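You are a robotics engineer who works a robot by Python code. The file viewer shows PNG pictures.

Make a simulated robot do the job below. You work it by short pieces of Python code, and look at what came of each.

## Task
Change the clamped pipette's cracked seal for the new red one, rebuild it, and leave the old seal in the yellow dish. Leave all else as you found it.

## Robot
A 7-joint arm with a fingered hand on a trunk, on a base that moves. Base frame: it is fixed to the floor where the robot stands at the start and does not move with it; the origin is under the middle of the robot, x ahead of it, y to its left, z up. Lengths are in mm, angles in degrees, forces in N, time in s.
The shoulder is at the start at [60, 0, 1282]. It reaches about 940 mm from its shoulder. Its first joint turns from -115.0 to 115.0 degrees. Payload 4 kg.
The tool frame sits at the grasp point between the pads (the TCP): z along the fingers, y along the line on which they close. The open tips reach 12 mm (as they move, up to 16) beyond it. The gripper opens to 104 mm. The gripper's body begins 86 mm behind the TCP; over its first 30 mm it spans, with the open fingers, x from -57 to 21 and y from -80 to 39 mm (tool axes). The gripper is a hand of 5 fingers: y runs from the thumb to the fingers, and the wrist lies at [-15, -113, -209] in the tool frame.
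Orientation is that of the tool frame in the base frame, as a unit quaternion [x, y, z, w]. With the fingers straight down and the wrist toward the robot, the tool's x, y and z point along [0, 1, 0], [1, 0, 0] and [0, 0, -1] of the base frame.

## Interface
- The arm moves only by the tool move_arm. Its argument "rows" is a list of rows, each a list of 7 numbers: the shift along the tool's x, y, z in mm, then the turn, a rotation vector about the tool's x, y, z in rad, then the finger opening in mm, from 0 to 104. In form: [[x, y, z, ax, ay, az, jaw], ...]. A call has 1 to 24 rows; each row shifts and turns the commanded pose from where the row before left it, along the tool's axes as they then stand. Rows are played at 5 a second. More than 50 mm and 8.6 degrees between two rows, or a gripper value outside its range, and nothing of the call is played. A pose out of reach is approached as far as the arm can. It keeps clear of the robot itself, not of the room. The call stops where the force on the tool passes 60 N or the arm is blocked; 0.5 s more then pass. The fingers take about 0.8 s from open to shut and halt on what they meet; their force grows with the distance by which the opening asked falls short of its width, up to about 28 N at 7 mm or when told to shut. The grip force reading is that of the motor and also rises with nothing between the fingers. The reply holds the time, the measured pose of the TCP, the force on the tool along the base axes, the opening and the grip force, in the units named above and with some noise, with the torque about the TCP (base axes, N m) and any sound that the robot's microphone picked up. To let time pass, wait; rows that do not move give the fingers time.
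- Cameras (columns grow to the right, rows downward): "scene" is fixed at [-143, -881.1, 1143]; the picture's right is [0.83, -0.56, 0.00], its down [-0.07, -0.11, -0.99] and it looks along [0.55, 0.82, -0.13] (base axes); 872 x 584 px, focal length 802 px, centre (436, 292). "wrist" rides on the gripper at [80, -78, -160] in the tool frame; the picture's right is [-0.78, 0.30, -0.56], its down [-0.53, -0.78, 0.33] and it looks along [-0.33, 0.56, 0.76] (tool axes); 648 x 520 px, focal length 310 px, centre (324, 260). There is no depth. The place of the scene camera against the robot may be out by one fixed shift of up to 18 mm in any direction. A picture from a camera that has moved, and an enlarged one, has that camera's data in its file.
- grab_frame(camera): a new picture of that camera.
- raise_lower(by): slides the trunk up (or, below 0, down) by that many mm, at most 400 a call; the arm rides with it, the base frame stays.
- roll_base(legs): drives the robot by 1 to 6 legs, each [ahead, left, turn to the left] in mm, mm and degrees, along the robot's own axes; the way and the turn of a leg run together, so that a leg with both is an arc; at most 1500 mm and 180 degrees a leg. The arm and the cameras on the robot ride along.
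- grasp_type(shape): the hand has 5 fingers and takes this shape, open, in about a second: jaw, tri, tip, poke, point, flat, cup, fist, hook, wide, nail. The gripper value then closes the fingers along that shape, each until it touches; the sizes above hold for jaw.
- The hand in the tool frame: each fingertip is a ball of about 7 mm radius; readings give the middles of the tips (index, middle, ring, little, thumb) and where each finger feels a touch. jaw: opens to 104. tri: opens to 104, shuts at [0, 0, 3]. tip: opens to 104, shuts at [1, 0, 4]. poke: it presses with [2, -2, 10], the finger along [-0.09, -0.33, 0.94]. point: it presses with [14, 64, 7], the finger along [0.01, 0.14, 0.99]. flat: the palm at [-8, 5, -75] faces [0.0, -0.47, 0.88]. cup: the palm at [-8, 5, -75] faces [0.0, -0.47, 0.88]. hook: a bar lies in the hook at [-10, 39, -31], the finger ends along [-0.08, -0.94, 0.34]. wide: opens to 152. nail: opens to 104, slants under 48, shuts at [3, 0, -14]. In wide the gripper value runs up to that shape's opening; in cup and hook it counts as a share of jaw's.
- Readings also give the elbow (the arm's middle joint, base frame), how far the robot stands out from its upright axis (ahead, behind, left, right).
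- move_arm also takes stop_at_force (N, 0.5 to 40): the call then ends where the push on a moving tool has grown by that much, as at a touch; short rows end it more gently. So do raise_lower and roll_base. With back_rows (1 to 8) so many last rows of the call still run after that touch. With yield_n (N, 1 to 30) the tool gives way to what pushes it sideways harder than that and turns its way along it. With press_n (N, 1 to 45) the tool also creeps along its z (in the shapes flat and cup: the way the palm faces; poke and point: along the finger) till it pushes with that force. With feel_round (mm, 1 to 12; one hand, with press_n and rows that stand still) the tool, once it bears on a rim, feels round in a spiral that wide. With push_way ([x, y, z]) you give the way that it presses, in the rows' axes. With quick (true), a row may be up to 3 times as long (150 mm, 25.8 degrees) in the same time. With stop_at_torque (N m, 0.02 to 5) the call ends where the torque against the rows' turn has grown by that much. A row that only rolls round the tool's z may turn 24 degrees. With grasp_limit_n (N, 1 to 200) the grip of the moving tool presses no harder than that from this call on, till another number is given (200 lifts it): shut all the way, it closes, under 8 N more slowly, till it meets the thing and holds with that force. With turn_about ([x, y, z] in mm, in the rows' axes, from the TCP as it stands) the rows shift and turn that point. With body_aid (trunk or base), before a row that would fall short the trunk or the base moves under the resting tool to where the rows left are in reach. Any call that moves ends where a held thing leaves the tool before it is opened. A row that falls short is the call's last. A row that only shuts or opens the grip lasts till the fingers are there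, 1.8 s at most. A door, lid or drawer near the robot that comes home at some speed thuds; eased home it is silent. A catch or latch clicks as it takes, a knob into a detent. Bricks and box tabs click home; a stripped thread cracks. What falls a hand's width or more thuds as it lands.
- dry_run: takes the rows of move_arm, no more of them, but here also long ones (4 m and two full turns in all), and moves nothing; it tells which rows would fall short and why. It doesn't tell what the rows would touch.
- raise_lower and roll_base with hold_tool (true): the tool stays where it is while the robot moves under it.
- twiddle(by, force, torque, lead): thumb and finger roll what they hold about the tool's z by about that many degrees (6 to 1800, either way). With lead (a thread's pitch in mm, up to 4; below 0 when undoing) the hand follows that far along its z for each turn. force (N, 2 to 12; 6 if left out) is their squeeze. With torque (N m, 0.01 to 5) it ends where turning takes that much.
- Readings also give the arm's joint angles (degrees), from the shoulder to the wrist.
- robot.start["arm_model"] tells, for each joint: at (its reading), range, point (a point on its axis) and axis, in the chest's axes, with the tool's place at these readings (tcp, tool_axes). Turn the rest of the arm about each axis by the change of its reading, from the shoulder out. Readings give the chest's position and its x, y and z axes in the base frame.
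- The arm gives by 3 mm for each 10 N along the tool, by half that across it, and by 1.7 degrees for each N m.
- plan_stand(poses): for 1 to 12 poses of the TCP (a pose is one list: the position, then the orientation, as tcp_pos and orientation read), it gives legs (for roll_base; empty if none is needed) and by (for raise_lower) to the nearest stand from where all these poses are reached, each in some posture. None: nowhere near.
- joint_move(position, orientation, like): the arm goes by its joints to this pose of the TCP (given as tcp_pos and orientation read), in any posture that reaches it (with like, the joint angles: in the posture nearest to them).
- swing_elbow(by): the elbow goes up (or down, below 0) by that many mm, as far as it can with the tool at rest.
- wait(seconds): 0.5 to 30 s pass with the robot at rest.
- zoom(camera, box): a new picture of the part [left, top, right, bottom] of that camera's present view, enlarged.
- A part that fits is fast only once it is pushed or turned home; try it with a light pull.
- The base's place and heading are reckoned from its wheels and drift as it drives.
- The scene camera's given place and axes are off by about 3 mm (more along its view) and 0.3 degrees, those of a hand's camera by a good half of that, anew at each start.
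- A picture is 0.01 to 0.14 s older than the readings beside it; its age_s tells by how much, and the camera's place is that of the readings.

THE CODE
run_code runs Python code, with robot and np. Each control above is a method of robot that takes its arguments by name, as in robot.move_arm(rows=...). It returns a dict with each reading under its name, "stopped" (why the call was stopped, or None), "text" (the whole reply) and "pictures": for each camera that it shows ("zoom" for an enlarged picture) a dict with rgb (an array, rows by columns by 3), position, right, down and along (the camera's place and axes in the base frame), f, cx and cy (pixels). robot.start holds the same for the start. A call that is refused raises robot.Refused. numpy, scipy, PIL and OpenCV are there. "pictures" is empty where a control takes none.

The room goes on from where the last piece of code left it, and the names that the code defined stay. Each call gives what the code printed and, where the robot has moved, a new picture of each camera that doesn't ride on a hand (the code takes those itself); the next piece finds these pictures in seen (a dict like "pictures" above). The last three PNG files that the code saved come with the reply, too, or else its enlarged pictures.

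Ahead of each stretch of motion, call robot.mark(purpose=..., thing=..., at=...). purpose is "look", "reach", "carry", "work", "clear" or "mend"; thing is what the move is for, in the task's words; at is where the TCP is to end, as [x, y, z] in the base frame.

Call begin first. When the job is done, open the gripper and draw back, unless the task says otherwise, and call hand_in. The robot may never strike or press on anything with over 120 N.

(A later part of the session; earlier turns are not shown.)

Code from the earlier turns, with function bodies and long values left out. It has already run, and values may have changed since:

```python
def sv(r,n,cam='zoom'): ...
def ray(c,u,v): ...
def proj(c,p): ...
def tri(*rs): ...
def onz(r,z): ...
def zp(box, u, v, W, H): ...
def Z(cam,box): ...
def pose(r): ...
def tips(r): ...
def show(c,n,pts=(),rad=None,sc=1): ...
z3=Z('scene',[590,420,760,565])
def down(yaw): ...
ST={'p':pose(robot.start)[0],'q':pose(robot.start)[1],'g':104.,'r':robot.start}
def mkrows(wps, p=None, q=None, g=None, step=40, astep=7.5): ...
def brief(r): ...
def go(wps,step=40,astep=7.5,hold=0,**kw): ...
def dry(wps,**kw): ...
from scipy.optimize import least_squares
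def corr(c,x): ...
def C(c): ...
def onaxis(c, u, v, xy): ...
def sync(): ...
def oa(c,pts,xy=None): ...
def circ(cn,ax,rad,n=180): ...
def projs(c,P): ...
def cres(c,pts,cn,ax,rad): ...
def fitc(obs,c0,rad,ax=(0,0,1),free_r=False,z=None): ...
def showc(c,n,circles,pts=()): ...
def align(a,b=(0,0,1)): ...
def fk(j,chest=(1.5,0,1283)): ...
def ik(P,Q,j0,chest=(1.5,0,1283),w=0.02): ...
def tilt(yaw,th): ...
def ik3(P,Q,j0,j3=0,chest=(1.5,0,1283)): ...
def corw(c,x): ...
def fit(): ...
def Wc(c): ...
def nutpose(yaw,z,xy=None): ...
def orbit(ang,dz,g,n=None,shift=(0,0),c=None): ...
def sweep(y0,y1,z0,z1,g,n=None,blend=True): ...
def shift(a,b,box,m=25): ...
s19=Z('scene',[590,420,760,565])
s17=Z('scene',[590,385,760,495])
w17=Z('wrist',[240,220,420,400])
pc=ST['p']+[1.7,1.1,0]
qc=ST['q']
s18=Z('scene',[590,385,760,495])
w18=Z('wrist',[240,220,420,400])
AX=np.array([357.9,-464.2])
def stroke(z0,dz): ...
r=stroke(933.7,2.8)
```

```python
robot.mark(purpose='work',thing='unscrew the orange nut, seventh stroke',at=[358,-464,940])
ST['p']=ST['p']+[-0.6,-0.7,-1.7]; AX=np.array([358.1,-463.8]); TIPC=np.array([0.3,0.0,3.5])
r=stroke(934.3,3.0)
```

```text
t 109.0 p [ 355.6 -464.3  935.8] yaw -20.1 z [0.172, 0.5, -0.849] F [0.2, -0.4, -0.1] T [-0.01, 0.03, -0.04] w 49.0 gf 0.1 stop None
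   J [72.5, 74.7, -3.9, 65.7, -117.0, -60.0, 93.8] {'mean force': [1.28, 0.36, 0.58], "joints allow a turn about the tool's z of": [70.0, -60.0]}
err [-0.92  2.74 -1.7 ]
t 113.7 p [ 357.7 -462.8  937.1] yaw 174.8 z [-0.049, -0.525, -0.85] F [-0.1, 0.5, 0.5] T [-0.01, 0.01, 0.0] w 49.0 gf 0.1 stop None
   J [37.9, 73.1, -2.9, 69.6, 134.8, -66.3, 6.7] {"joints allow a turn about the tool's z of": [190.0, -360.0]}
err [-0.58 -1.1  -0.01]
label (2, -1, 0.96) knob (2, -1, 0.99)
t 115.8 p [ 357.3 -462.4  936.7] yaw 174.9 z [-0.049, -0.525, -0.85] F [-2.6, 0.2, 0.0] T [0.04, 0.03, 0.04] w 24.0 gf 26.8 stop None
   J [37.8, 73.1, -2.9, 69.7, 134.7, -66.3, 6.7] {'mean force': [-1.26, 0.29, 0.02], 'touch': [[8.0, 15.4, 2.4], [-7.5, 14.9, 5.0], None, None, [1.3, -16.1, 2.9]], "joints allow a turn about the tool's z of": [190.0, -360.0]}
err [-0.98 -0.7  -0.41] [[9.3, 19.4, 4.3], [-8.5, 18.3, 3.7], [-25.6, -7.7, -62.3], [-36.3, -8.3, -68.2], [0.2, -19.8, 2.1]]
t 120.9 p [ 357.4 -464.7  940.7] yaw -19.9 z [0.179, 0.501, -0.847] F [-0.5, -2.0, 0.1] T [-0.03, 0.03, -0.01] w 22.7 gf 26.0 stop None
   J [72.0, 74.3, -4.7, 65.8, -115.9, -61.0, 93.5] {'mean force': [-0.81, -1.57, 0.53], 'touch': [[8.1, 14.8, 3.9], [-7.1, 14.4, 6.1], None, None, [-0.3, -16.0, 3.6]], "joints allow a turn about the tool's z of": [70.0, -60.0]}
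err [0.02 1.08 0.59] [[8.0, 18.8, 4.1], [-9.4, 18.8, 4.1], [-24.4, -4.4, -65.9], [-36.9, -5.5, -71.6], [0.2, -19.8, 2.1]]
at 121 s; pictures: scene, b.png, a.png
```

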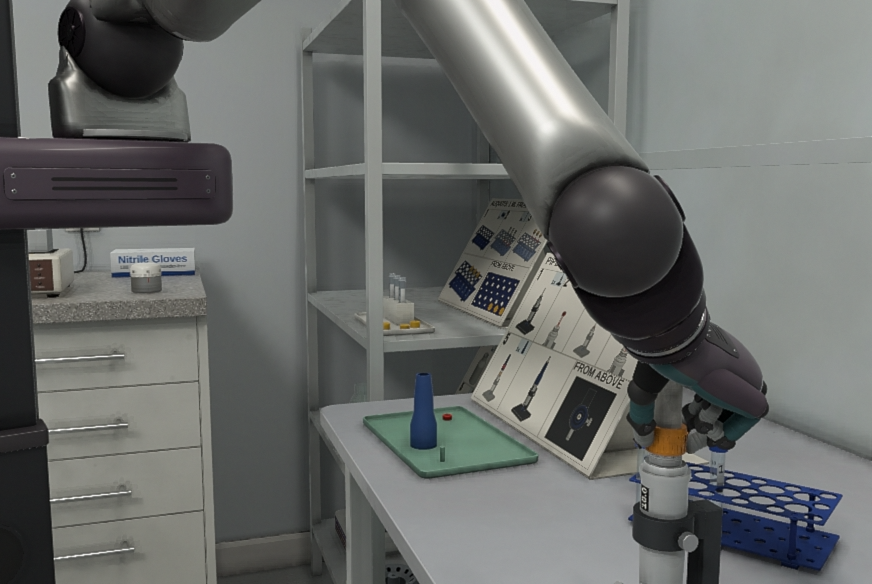

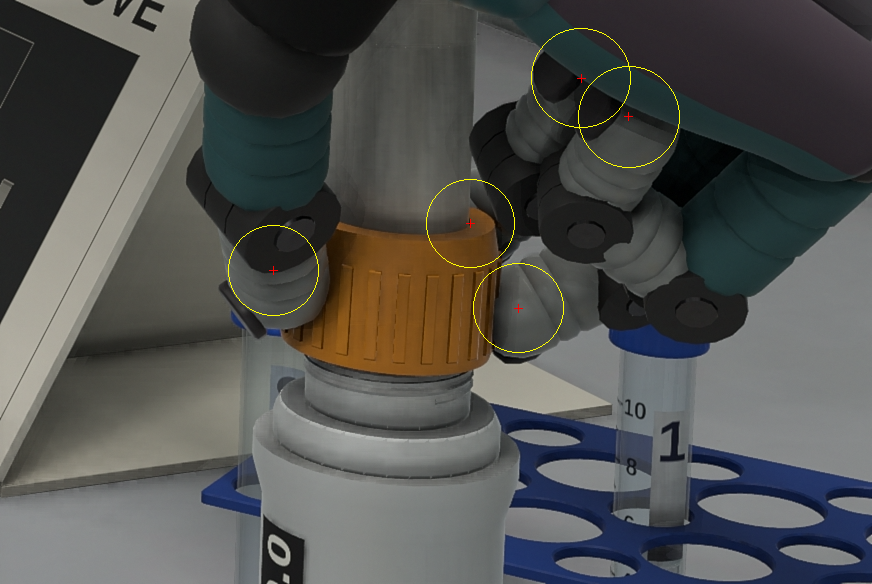

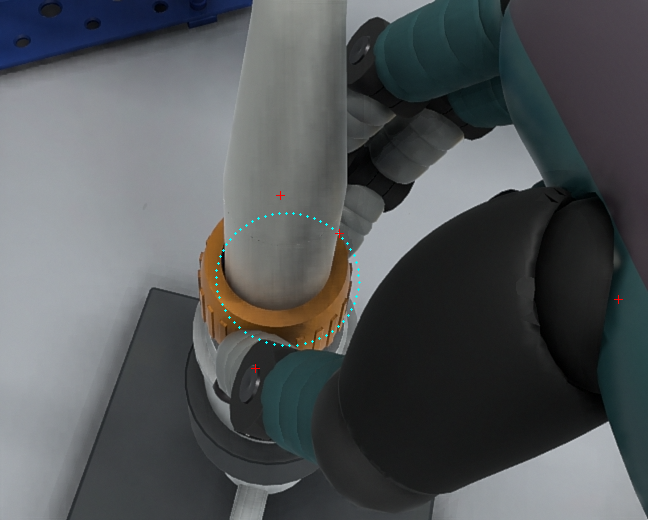

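```python
robot.mark(purpose='carry',thing='orange nut to the green tray',at=[535,15,770])
pc=ST['p']+[-0.2,-0.4,0]; qc=ST['q']
r=go([(pc+[0,0,24],qc,0)],step=4,stop_at_force=6)
s18=Z('scene',[580,340,780,495]); show(C(s18),'b.png',list(tips(r)),7)
W=robot.grab_frame(camera='wrist')['pictures']['wrist']; showc(Wc(W),'a.png',[([*AX,1045],(0,0,1),5.4)],tips(r))
```

```text
t 122.8 p [ 358.5 -465.7  964.1] yaw -19.9 z [0.18, 0.497, -0.849] F [-0.1, -0.8, 0.0] T [0.01, 0.04, 0.03] w 24.0 gf 18.3 stop None
   J [72.2, 71.1, -4.2, 67.7, -117.1, -61.3, 94.9] {'touch': [[7.0, 16.0, 2.8], [-6.4, 14.9, 4.9], None, None, [0.7, -16.1, 2.8]], "joints allow a turn about the tool's z of": [70.0, -60.0]}
at 123 s; pictures: scene, b.png, a.png
```

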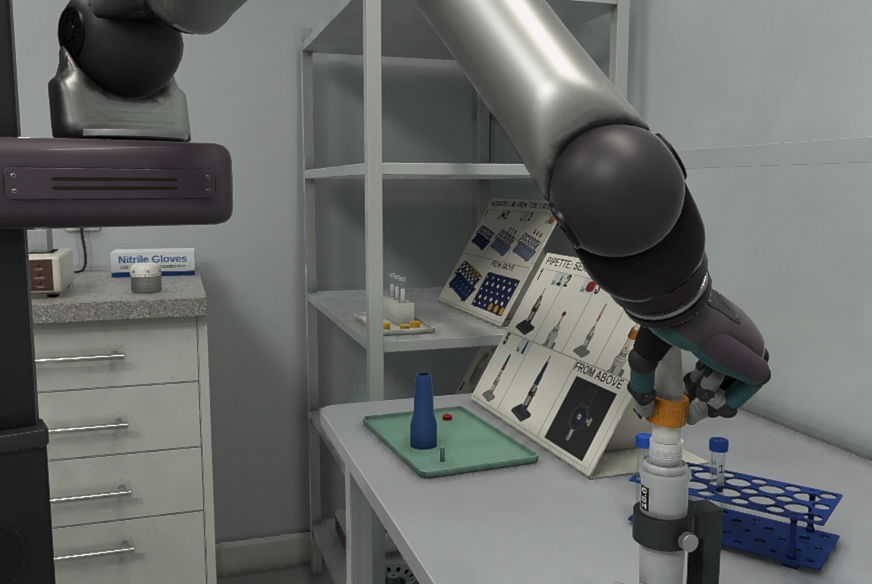

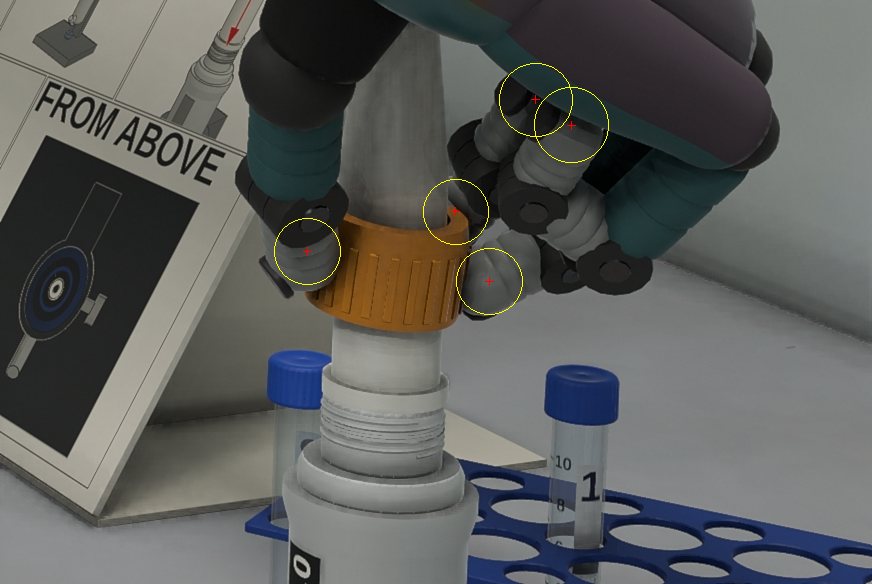

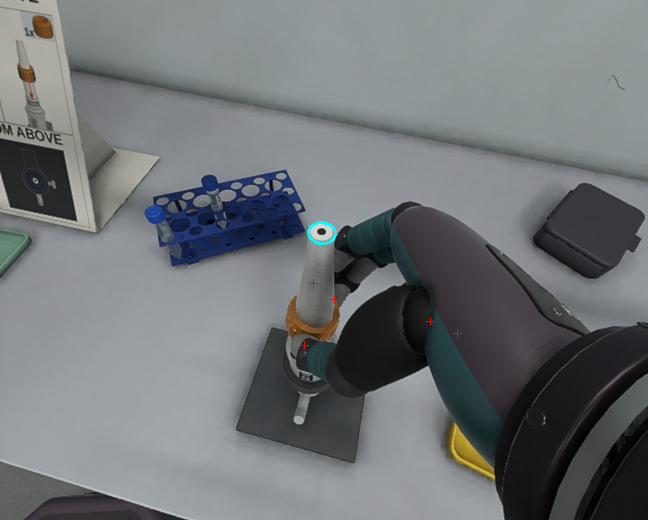

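```python
r=go([(pc+[0,0,55],qc,0,6),(pc+[0,0,135],qc,0,10)],stop_at_force=6,grasp_limit_n=12,hold=1)
r20=r; print(r['fingertips'])
s20=Z('scene',[590,215,760,335]); show(C(s20),'b.png',list(tips(r)),7)
w20=Z('wrist',[250,260,390,380]); show(Wc(w20),'a.png',tips(r))
s21=Z('scene',[590,385,760,495]); show(C(s21),'c.png')
```

```text
t 127.9 p [ 359.5 -466.3 1073.3] yaw -19.9 z [0.18, 0.5, -0.847] F [1.1, -0.8, -0.2] T [-0.02, 0.0, 0.01] w 26.0 gf 8.4 stop None
   J [70.6, 57.8, -6.8, 72.6, -119.6, -66.9, 102.3] {'touch': [[6.6, 15.3, 3.6], [-7.1, 14.6, 5.2], None, None, [1.0, -16.2, 3.7]], "joints allow a turn about the tool's z of": [60.0, -70.0]}
[[7.9, 19.3, 3.2], [-9.4, 18.8, 4.1], [-24.4, -4.4, -65.9], [-36.9, -5.5, -71.6], [0.0, -22.2, 3.4]]
at 128 s; pictures: scene, b.png, a.png, c.png
```

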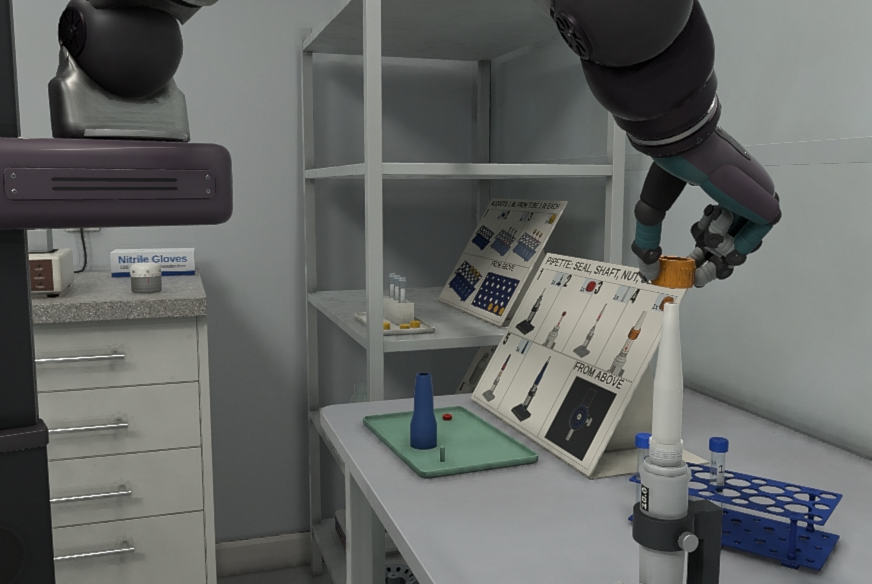

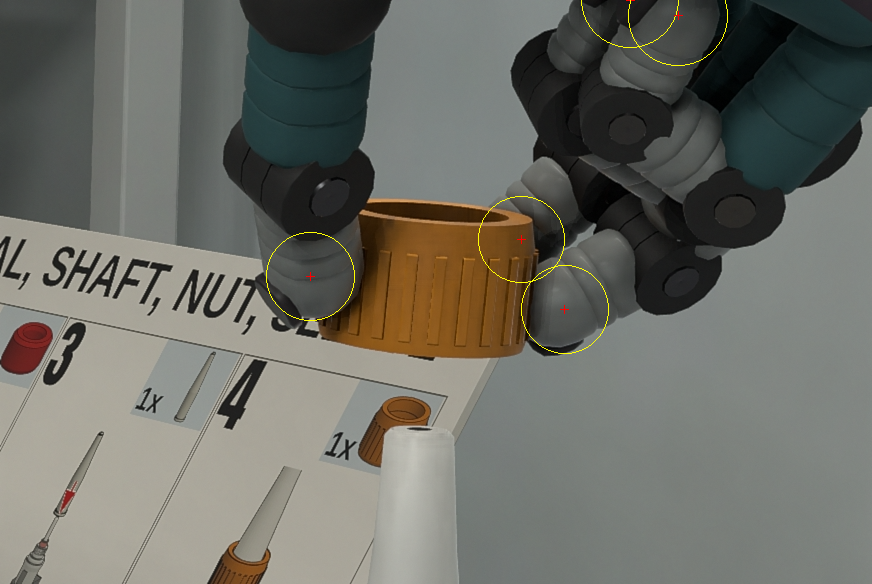

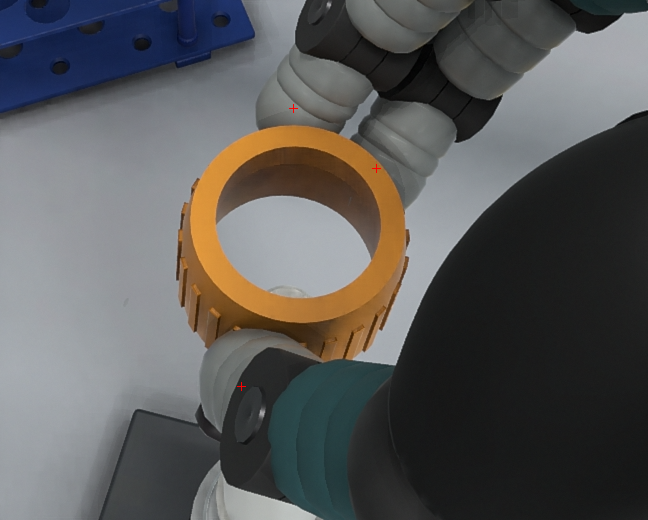

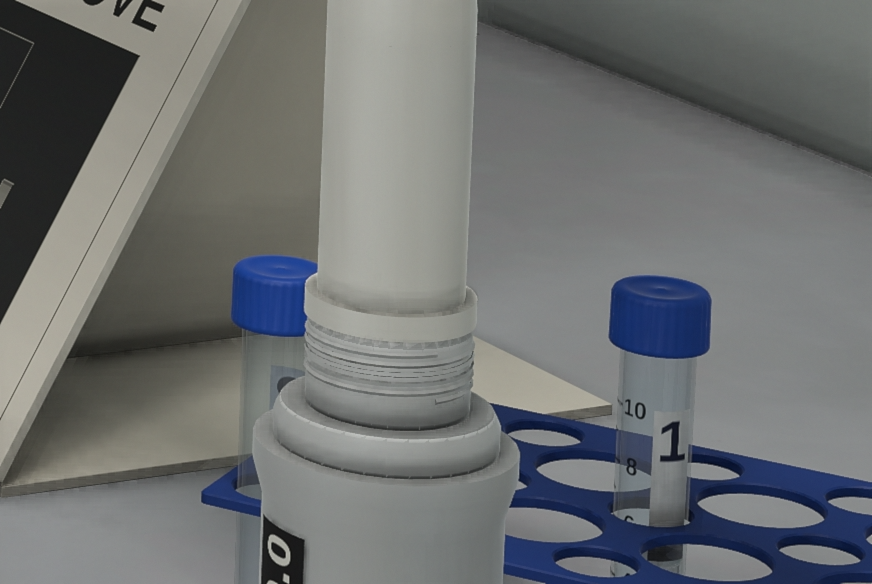

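```python
def fitb(obs,c0,ax0=(0,0,1),free=None):
    # obs: (cam, pts, height along axis from centre, radius); returns centre, axis
    def unpack(x):
        a=np.array([x[3],x[4],1.]); return x[:3],a/np.linalg.norm(a)
    def res(x):
        cn,a=unpack(x); e=[]
        for c,pts,h,rad in obs: e+=cres(c,pts,cn+a*h,a,rad)
        e+=[(x[3]-ax0[0])*1,(x[4]-ax0[1])*1]
        return np.array(e)
    o=least_squares(res,np.r_[c0,ax0[0],ax0[1]],x_scale=[1,1,1,.05,.05],jac=lambda x:np.array([(res(x+d)-res(x-d))/(2*d.sum()) for d in np.diag([.05,.05,.05,.002,.002])]).T)
    cn,a=unpack(o.x); print('centre',cn,'axis',a.round(3).tolist(),'tilt %.1f'%np.degrees(np.arccos(a[2])),'rms %.2f'%np.sqrt(np.mean(o.fun**2))); return cn,a
cn,a=fitb([(Wc(w20),[(216,220),(240,168),(290,147),(345,165),(381,225),(360,277),(310,297),(250,280)],0,11.7),
 (Wc(w20),[(189,215),(215,155),(290,125),(360,148),(406,225),(385,290),(310,322),(235,300)],0,15.2),
 (C(s20),[(365,200),(440,200),(500,208),(534,221),(500,226),(440,224),(380,215)],0,15.2),
 (C(s20),[(345,342),(400,353),(460,358),(510,356)],-21.5,16.0)],[360,-466,1079])
showc(Wc(w20),'a.png',[(cn,a,11.7),(cn,a,15.2),(cn-21.5*a,a,16)]); showc(C(s20),'b.png',[(cn,a,11.7),(cn,a,15.2),(cn-21.5*a,a,16)])
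p,q=pose(r20); print('in tool',q.inv().apply(cn-p),q.inv().apply(a)); print((tips(r20)-cn)@a)
print('flange',oa(s21,[(305,287),(477,303),(305,311),(476,327)]),'neck',oa(s21,[(306,390),(470,408)]),'tip',oa(s20,[(385,432),(454,432)]))
```

```text
centre [ 359.26 -465.1  1080.62] axis [0.028, -0.068, 0.997] tilt 4.2 rms 0.25
in tool [ 4.77 -0.64 -5.64] [ 0.48  0.05 -0.87]
[ -5.25 -14.43  38.38  37.27 -11.25]
flange [(933.9, -12.87), (933.6, 13.05), (930.0, -12.74), (929.8, 13.04)] neck [(917.1, -12.17), (916.6, 12.64)] tip [(1044.5, -4.99), (1045.0, 5.69)]
at 128 s; pictures: a.png, b.png
```

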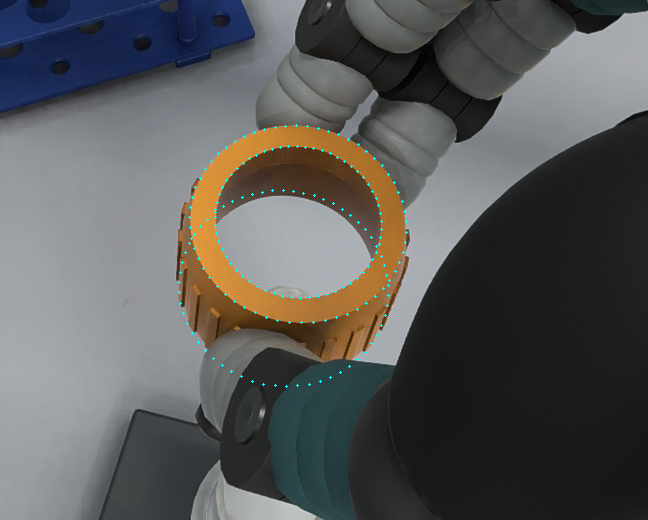

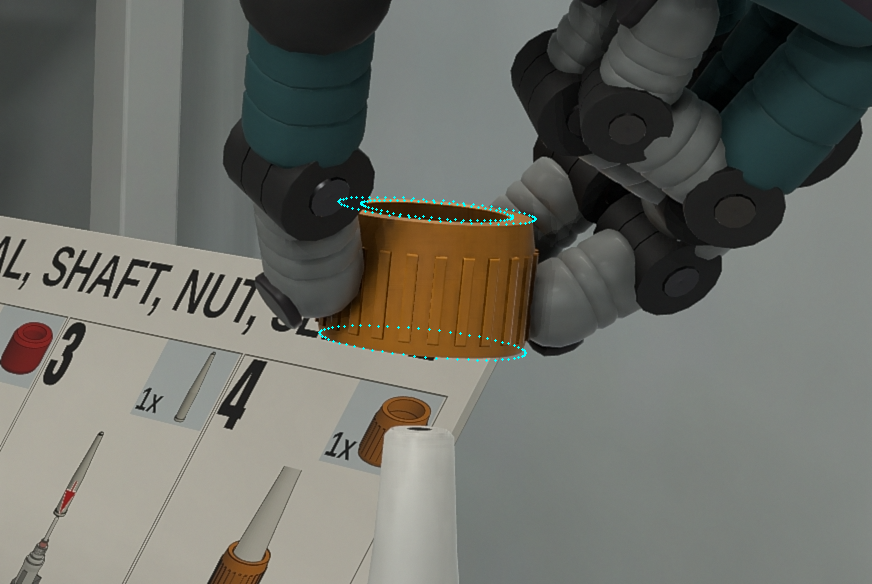

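```python
TRAYZ=754.3
p,q=pose(r20); Rc=align(a); Qn=Rc*q; bot=cn-21.5*a; off=Rc.apply(p-bot); print(off)
NP=np.array([540,22,TRAYZ])
ST['p']=ST['p']+[0.8,-0.3,-0.8]
wps=[(ST['p']+[15,60,3],None,0),(NP+off+[-10,-45,100],Qn,0),(NP+off+[0,0,45],Qn,0,35),(NP+off+[0,0,12],Qn,0,18)]
print(robot.dry_run(rows=mkrows(wps,step=42)[0])['text'])
r=go(wps,step=42,hold=1)
r21=r
s22=Z('scene',[420,390,520,480]); show(C(s22),'b.png',list(tips(r)),7)
w22=Z('wrist',[250,260,390,380]); show(Wc(w22),'a.png',tips(r))
```

```text
[ 0.44 -1.69 14.29]
every row is in reach
fingertips at the last pose, as now bent (base frame): [[561.0, 23.0, 783.0], [555.0, 9.0, 774.0], [516.0, -27.0, 826.0], [510.0, -39.0, 825.0], [520.0, 30.0, 777.0]]
t 132.1 p [540.1  22.8 782.8] yaw -19.7 z [0.205, 0.443, -0.873] F [0.2, 0.2, -0.3] T [0.05, -0.01, 0.01] w 26.0 gf 8.7 stop None
   J [22.4, 88.7, 13.6, 96.6, -19.7, -46.7, 20.8] {'touch': [[7.1, 15.4, 4.3], [-6.7, 13.3, 5.0], None, None, [1.3, -15.0, 3.0]], "joints allow a turn about the tool's z of": [60.0, -320.0]}
at 132 s; pictures: scene, b.png, a.png
```

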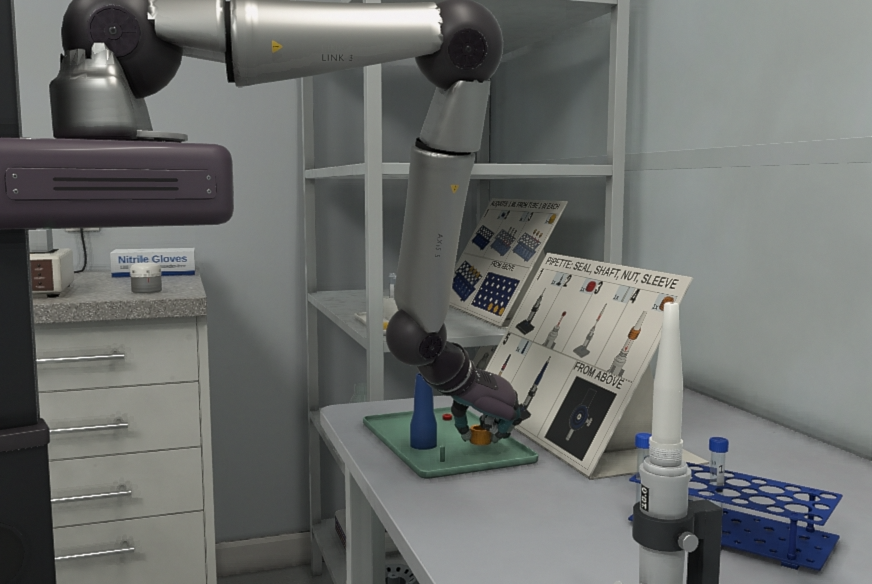

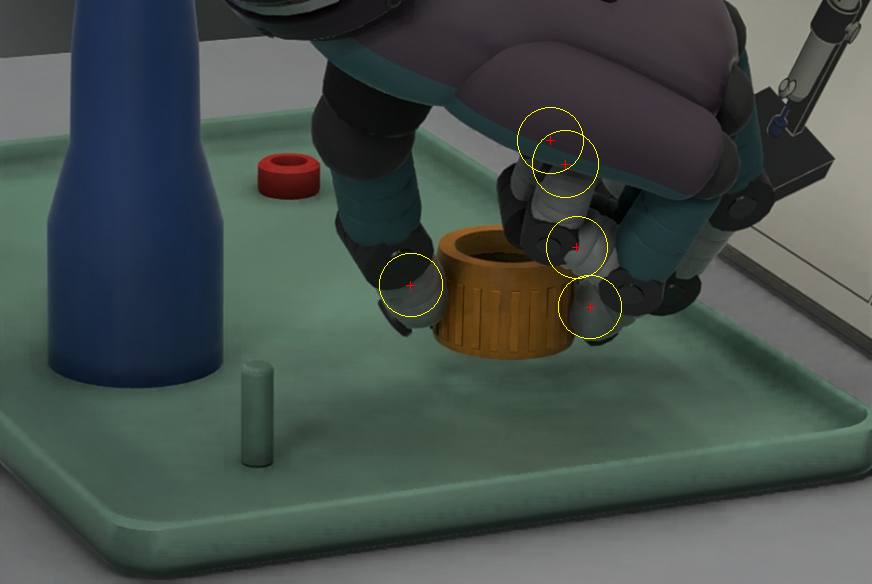

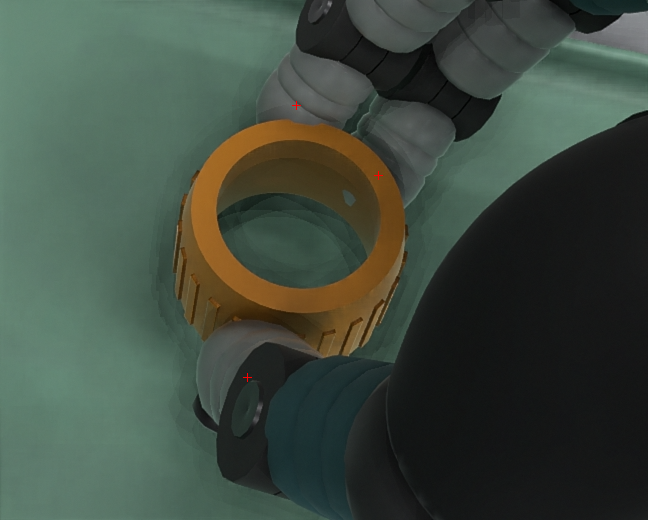

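```python
r=go([(NP+off+[0,0,-4],Qn,0)],step=2.5,stop_at_force=2.5)
ST['q']=Qn; pn=ST['p'].copy(); print('nut set at tcp',pn)
robot.mark(purpose='clear',thing='orange nut',at=[535,5,830])
r=go([(pn+[0,0,0.7],Qn,46)])
r22=r
w23=Z('wrist',[250,260,390,380]); show(Wc(w23),'a.png',tips(r))
s23=Z('scene',[420,390,520,480]); show(C(s23),'b.png',list(tips(r)),7)
```

```text
t 134.1 p [540.3  21.5 771. ] yaw -19.7 z [0.203, 0.442, -0.874] F [0.9, -0.4, 1.1] T [-0.03, -0.03, 0.02] w 25.7 gf 9.9 stop stopped in row 7: the force on the tool changed by as much as was asked; the commanded pose now lies on the row's line, as far along as the tool got
   J [22.3, 90.5, 13.5, 94.8, -20.0, -46.7, 20.9] {'touch': [[7.9, 14.2, 4.0], [-8.8, 14.7, 6.6], None, None, [0.2, -16.4, 2.4]], "joints allow a turn about the tool's z of": [60.0, -320.0], 'stopped in row 7': "the force on the tool changed by as much as was asked; the commanded pose now lies on the row's line, as far along as the tool got"}
nut set at tcp [540.3  21.5 771. ]
t 135.6 p [539.2  22.  771.3] yaw -19.7 z [0.203, 0.442, -0.874] F [0.4, 0.4, -0.2] T [-0.01, 0.02, -0.01] w 46.6 gf 0.0 stop None
   J [22.2, 90.4, 13.5, 94.9, -20.0, -46.7, 20.9] {"joints allow a turn about the tool's z of": [60.0, -320.0]}
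at 136 s; pictures: scene, a.png, b.png
```

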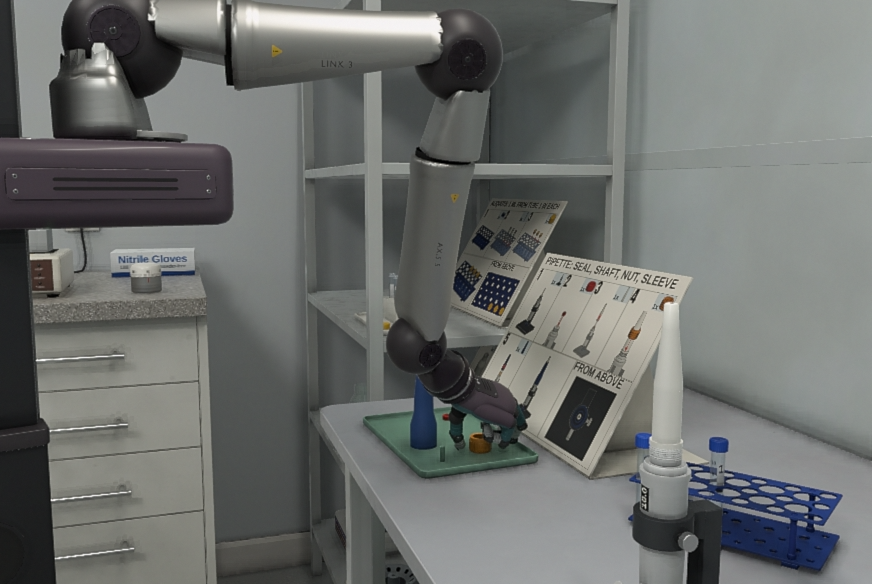

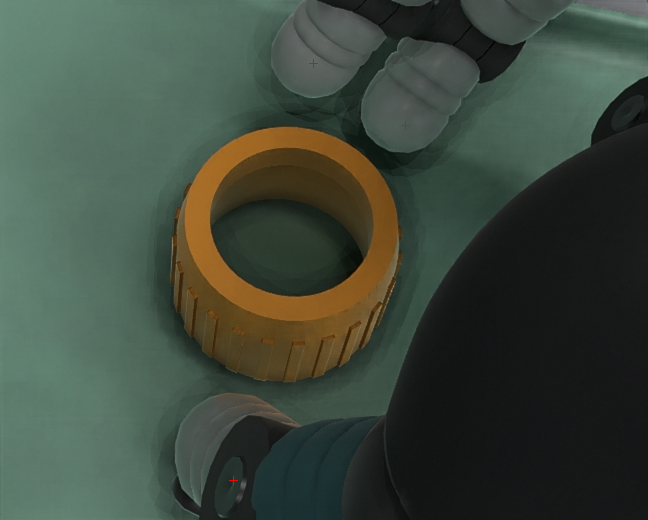

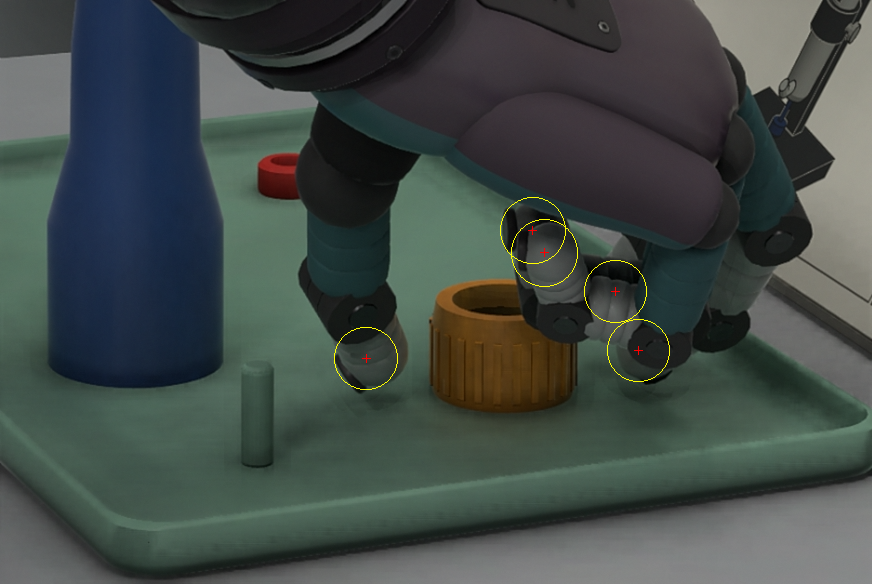

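```python
cnN,aN=fitb([(Wc(w23),[(210,220),(235,168),(285,147),(335,165),(372,225),(352,275),(300,296),(245,280)],0,11.7),
 (Wc(w23),[(184,215),(210,157),(285,127),(352,148),(398,225),(378,288),(305,320),(230,300)],0,15.2),
 (C(s23),[(436,298),(470,282),(505,279),(470,317),(505,322)],0,15.2),
 (C(s23),[(432,389),(460,406),(505,412),(550,407)],-21.5,16.0)],[540,22,777])
robot.mark(purpose='reach',thing='white shaft of the pipette',at=[358,-464,1003])
Q=down(-30)
wps=[(ST['p']+[0,-5,40],Qn,46),([430,-230,1030],tilt(-27,8),46),([370,-420,1085],Q,46),([*AX,1070],Q,46,25),([*AX,1004],Q,40,22)]
print(robot.dry_run(rows=mkrows(wps,step=42)[0])['text'])
r=go(wps,step=42,hold=2)
print('err',pose(r)[0]-ST['p'])
r24=r
w24=Z('wrist',[230,240,410,400]); showc(Wc(w24),'a.png',[([*AX,1045],(0,0,1),5)],tips(r))
s24=Z('scene',[560,270,800,450]); show(C(s24),'b.png',list(tips(r)),7)
```

```text
centre [542.89  26.   775.34] axis [0.015, -0.003, 1.0] tilt 0.9 rms 0.30
every row is in reach
fingertips at the last pose, as now bent (base frame): [[389.0, -472.0, 999.0], [380.0, -487.0, 999.0], [340.0, -483.0, 1059.0], [332.0, -492.0, 1065.0], [331.0, -450.0, 1000.0]]
t 140.7 p [ 357.3 -465.6 1003.2] yaw -30.2 z [-0.003, 0.001, -1.0] F [-0.6, 0.0, 0.1] T [0.02, -0.03, 0.03] w 39.0 gf 0.1 stop None
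   J [97.5, 61.8, 44.9, 96.3, -70.2, 11.2, 15.9] {'mean force': [-0.18, -0.1, -0.16], "joints allow a turn about the tool's z of": [0.0, -160.0]}
err [-0.8 -1.8 -0.8]
at 141 s; pictures: scene, a.png, b.png
```

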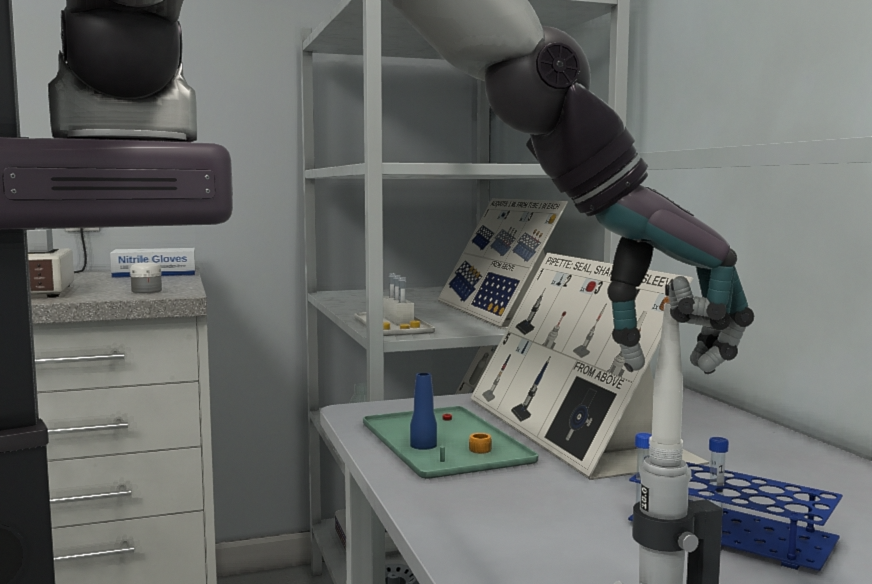

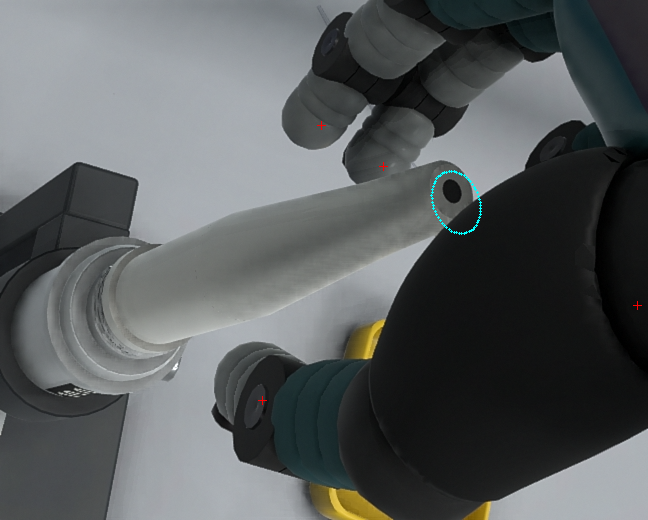

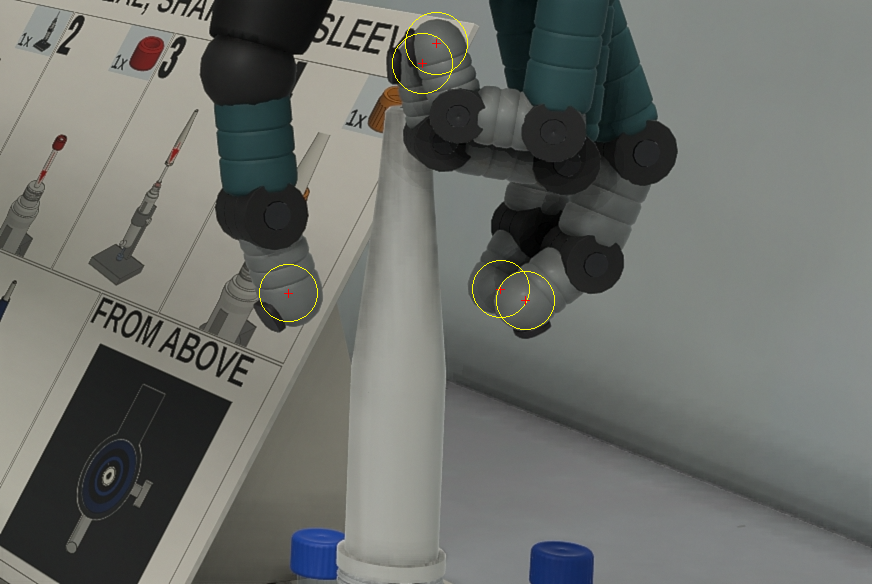

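```python
r=go([(ST['p']+[0.8,1.0,0],Q,30),(ST['p']+[0.8,1.0,0],Q,0)],hold=2,grasp_limit_n=16)
print('err',pose(r)[0]-ST['p'],r['fingertips']); r25=r
robot.mark(purpose='work',thing='draw the white shaft off the pipette',at=[358,-464,1090])
pc=ST['p'].copy()
r=go([(pc+[0,0,21],Q,0)],step=3,stop_at_force=14,hold=1)
s25=Z('scene',[590,385,760,495]); show(C(s25),'b.png')
w25=Z('wrist',[230,240,410,400]); show(Wc(w25),'a.png',tips(r))
```

```text
t 143.0 p [ 359.4 -464.4 1001.2] yaw -30.2 z [-0.004, -0.0, -1.0] F [-0.7, -0.6, 0.0] T [-0.04, -0.01, 0.03] w 11.0 gf 11.4 stop None
   J [97.1, 61.6, 44.6, 96.4, -70.2, 11.0, 16.3] {'mean force': [0.05, 0.28, 0.53], 'touch': [[6.5, 7.1, 4.1], [-7.0, 7.0, 5.5], None, None, [1.1, -9.9, 2.8]], "joints allow a turn about the tool's z of": [0.0, -160.0]}
err [ 0.5 -1.6 -2.8] [[8.1, 11.2, 3.7], [-9.2, 11.4, 3.8], [-23.7, -6.8, -60.5], [-36.1, -7.9, -66.1], [0.2, -15.4, 3.0]]
t 144.8 p [ 359.6 -462.8 1024.2] yaw -30.2 z [-0.002, -0.001, -1.0] F [1.3, -0.3, -0.3] T [-0.03, 0.02, -0.03] w 12.2 gf 11.0 stop None
   J [99.3, 60.2, 48.2, 97.1, -67.8, 13.9, 13.8] {'touch': [[5.9, 6.5, 4.2], [-5.8, 6.6, 4.0], None, None, [1.1, -9.7, 2.8]], "joints allow a turn about the tool's z of": [0.0, -160.0]}
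at 145 s; pictures: scene, b.png, a.png
```

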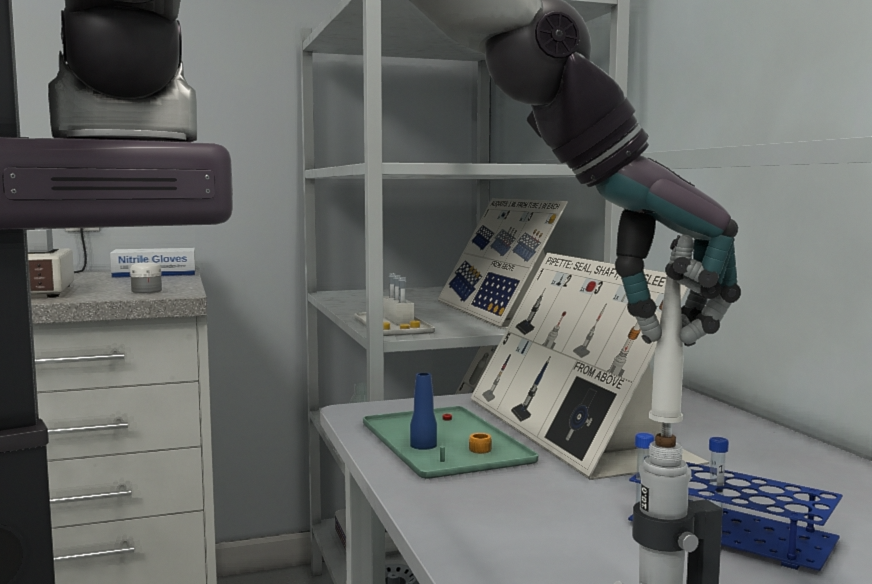

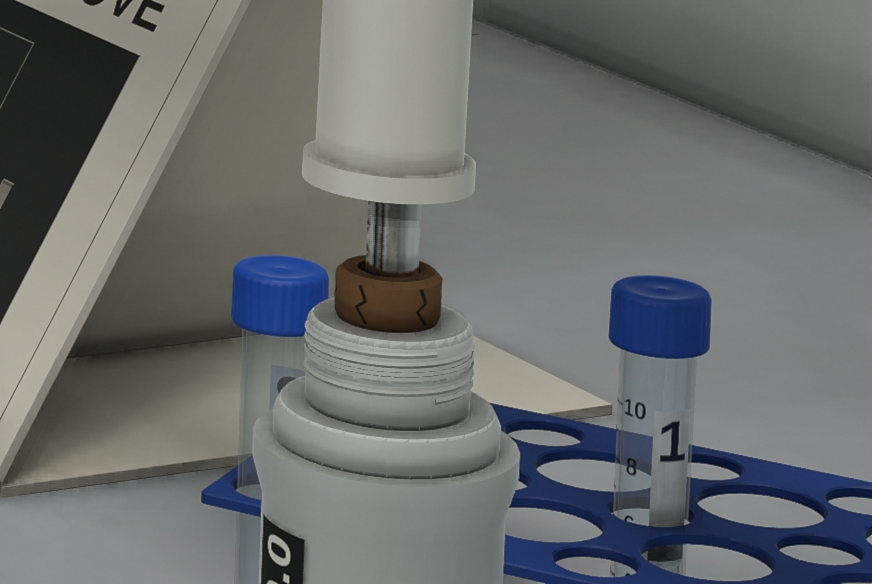

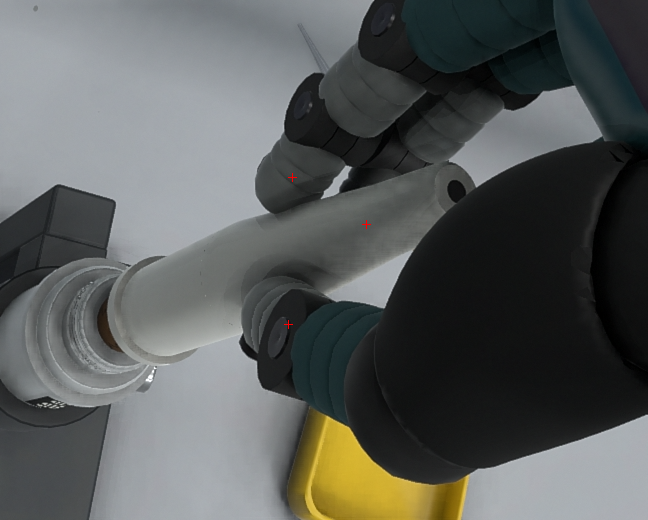

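```python
robot.mark(purpose='carry',thing='white shaft to the peg on the green tray',at=[470,17,826])
r=go([(pc+[-0.3,-0.5,82],Q,0)],step=7,stop_at_force=6,hold=1)
r26=r
s26=Z('scene',[570,230,770,400]); show(C(s26),'b.png',tips(r),7)
s27=Z('scene',[590,355,760,475]); show(C(s27),'c.png')
w26=Z('wrist',[200,260,370,400]); show(Wc(w26),'a.png',tips(r))
```

```text
t 147.8 p [ 359.  -464.4 1085.9] yaw -30.2 z [-0.003, 0.001, -1.0] F [0.5, 0.1, -1.3] T [-0.01, -0.01, 0.03] w 12.2 gf 11.3 stop None
   J [105.3, 57.4, 58.9, 97.5, -62.5, 23.2, 8.4] {'touch': [[5.8, 6.3, 3.4], [-5.8, 7.9, 4.0], None, None, [0.9, -10.4, 2.7]], "joints allow a turn about the tool's z of": [200.0, -160.0]}
at 148 s; pictures: scene, b.png, c.png, a.png
```

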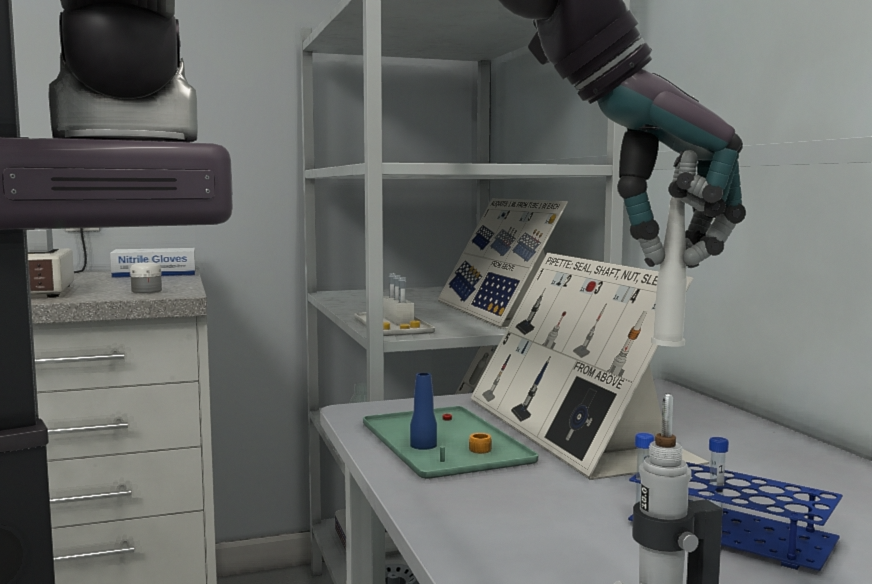

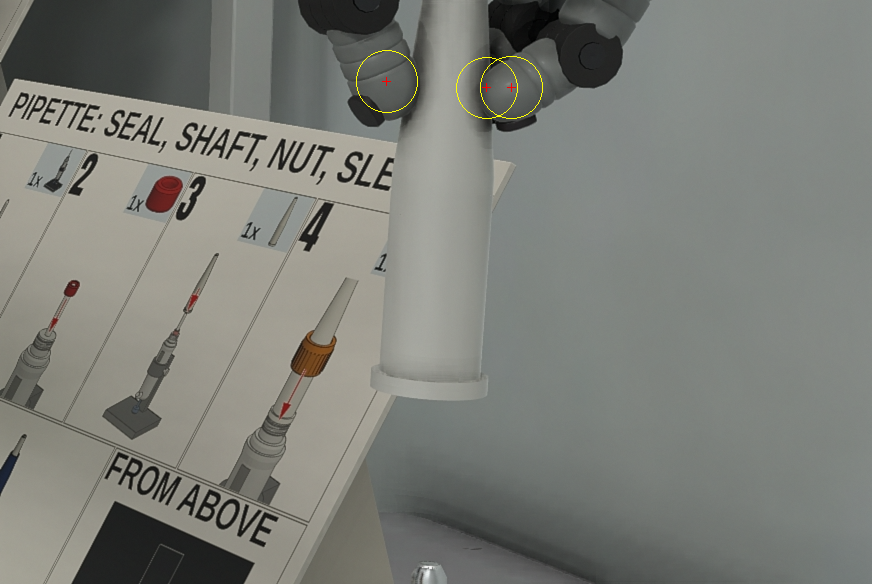

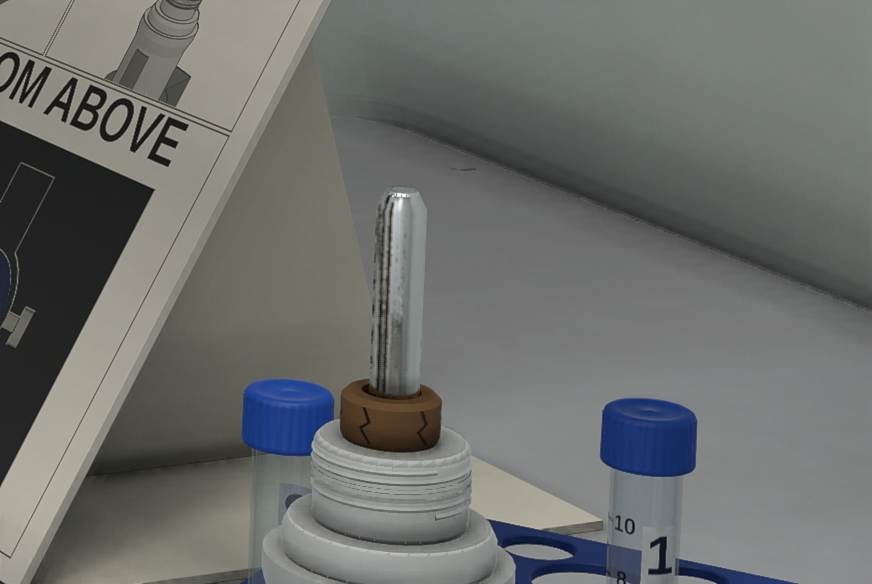

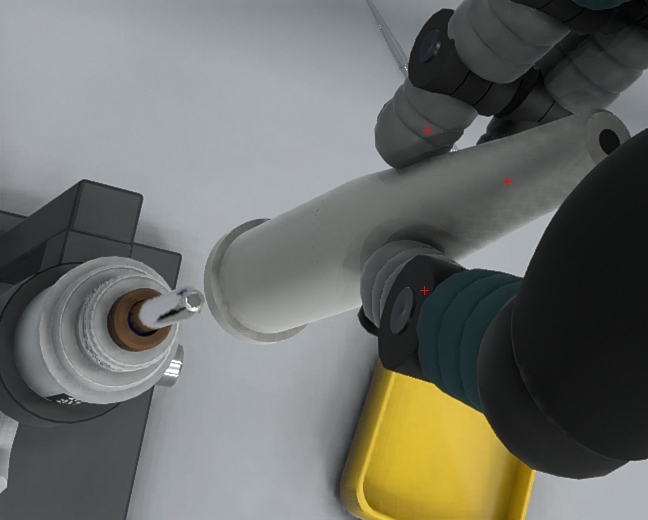

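```python
print('elbow',r26['elbow'])
print('piston',oa(s27,[(377,208),(427,210),(403,191),(370,390),(420,392)]),'seal',oa(s27,[(341,394),(441,400),(340,428),(440,434)]))
print('piston tip',tri(ray(C(s27),403,191),ray(Wc(w26),192,300)))
cnS,aS=fitb([(Wc(w26),[(205,280),(212,250),(235,226),(212,312),(240,338),(270,343)],0,12.9),
 (C(s26),[(371,386),(400,396),(440,400),(470,398),(487,392)],0,12.9),
 (Wc(w26),[(600,141),(603,131),(611,130),(606,153)],115,1.9)],[359,-464,1014])
showc(Wc(w26),'a.png',[(cnS,aS,12.9),(cnS+115*aS,aS,1.9)]); showc(C(s26),'b.png',[(cnS,aS,12.9),(cnS+50*aS,aS,11.2)])
p,q=pose(r26); SHT=q.inv().apply(cnS-p); SHA=q.inv().apply(aS); print(SHT,SHA)
Qd=down(-10); Qd=align(Qd.apply(SHA))*Qd
PEG=np.array([469.9,17.5,TRAYZ]); Pd=PEG-Qd.apply(SHT)
wps=[(ST['p']+[10,70,0],None,0),(Pd+[0,-30,80],Qd,0),(Pd+[0,0,34],Qd,0,20)]
print(robot.dry_run(rows=mkrows(wps,step=42)[0])['text'],Pd)
```

```text
elbow [-19.2, -284.8, 1473.0]
piston [(968.7, -3.63), (969.0, 4.24), (971.9, 0.36), (937.9, -3.69), (938.2, 4.23)] seal [(936.8, -8.27), (937.2, 7.59), (931.0, -8.24), (931.4, 7.64)]
piston tip (array([ 359.33, -462.65,  971.28]), [0.5, 0.5])
centre [ 357.82 -461.85 1012.92] axis [0.02, -0.003, 1.0] tilt 1.2 rms 0.15
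[ 1.67 -2.1  72.98] [ 0.01  0.02 -1.  ]
every row is in reach
fingertips at the last pose, as now bent (base frame): [[483.0, 21.0, 857.0], [479.0, 3.0, 858.0], [461.0, -10.0, 927.0], [457.0, -21.0, 931.0], [456.0, 17.0, 858.0]] [470.44  15.2  827.29]
at 148 s; pictures: scene, a.png, b.png
```

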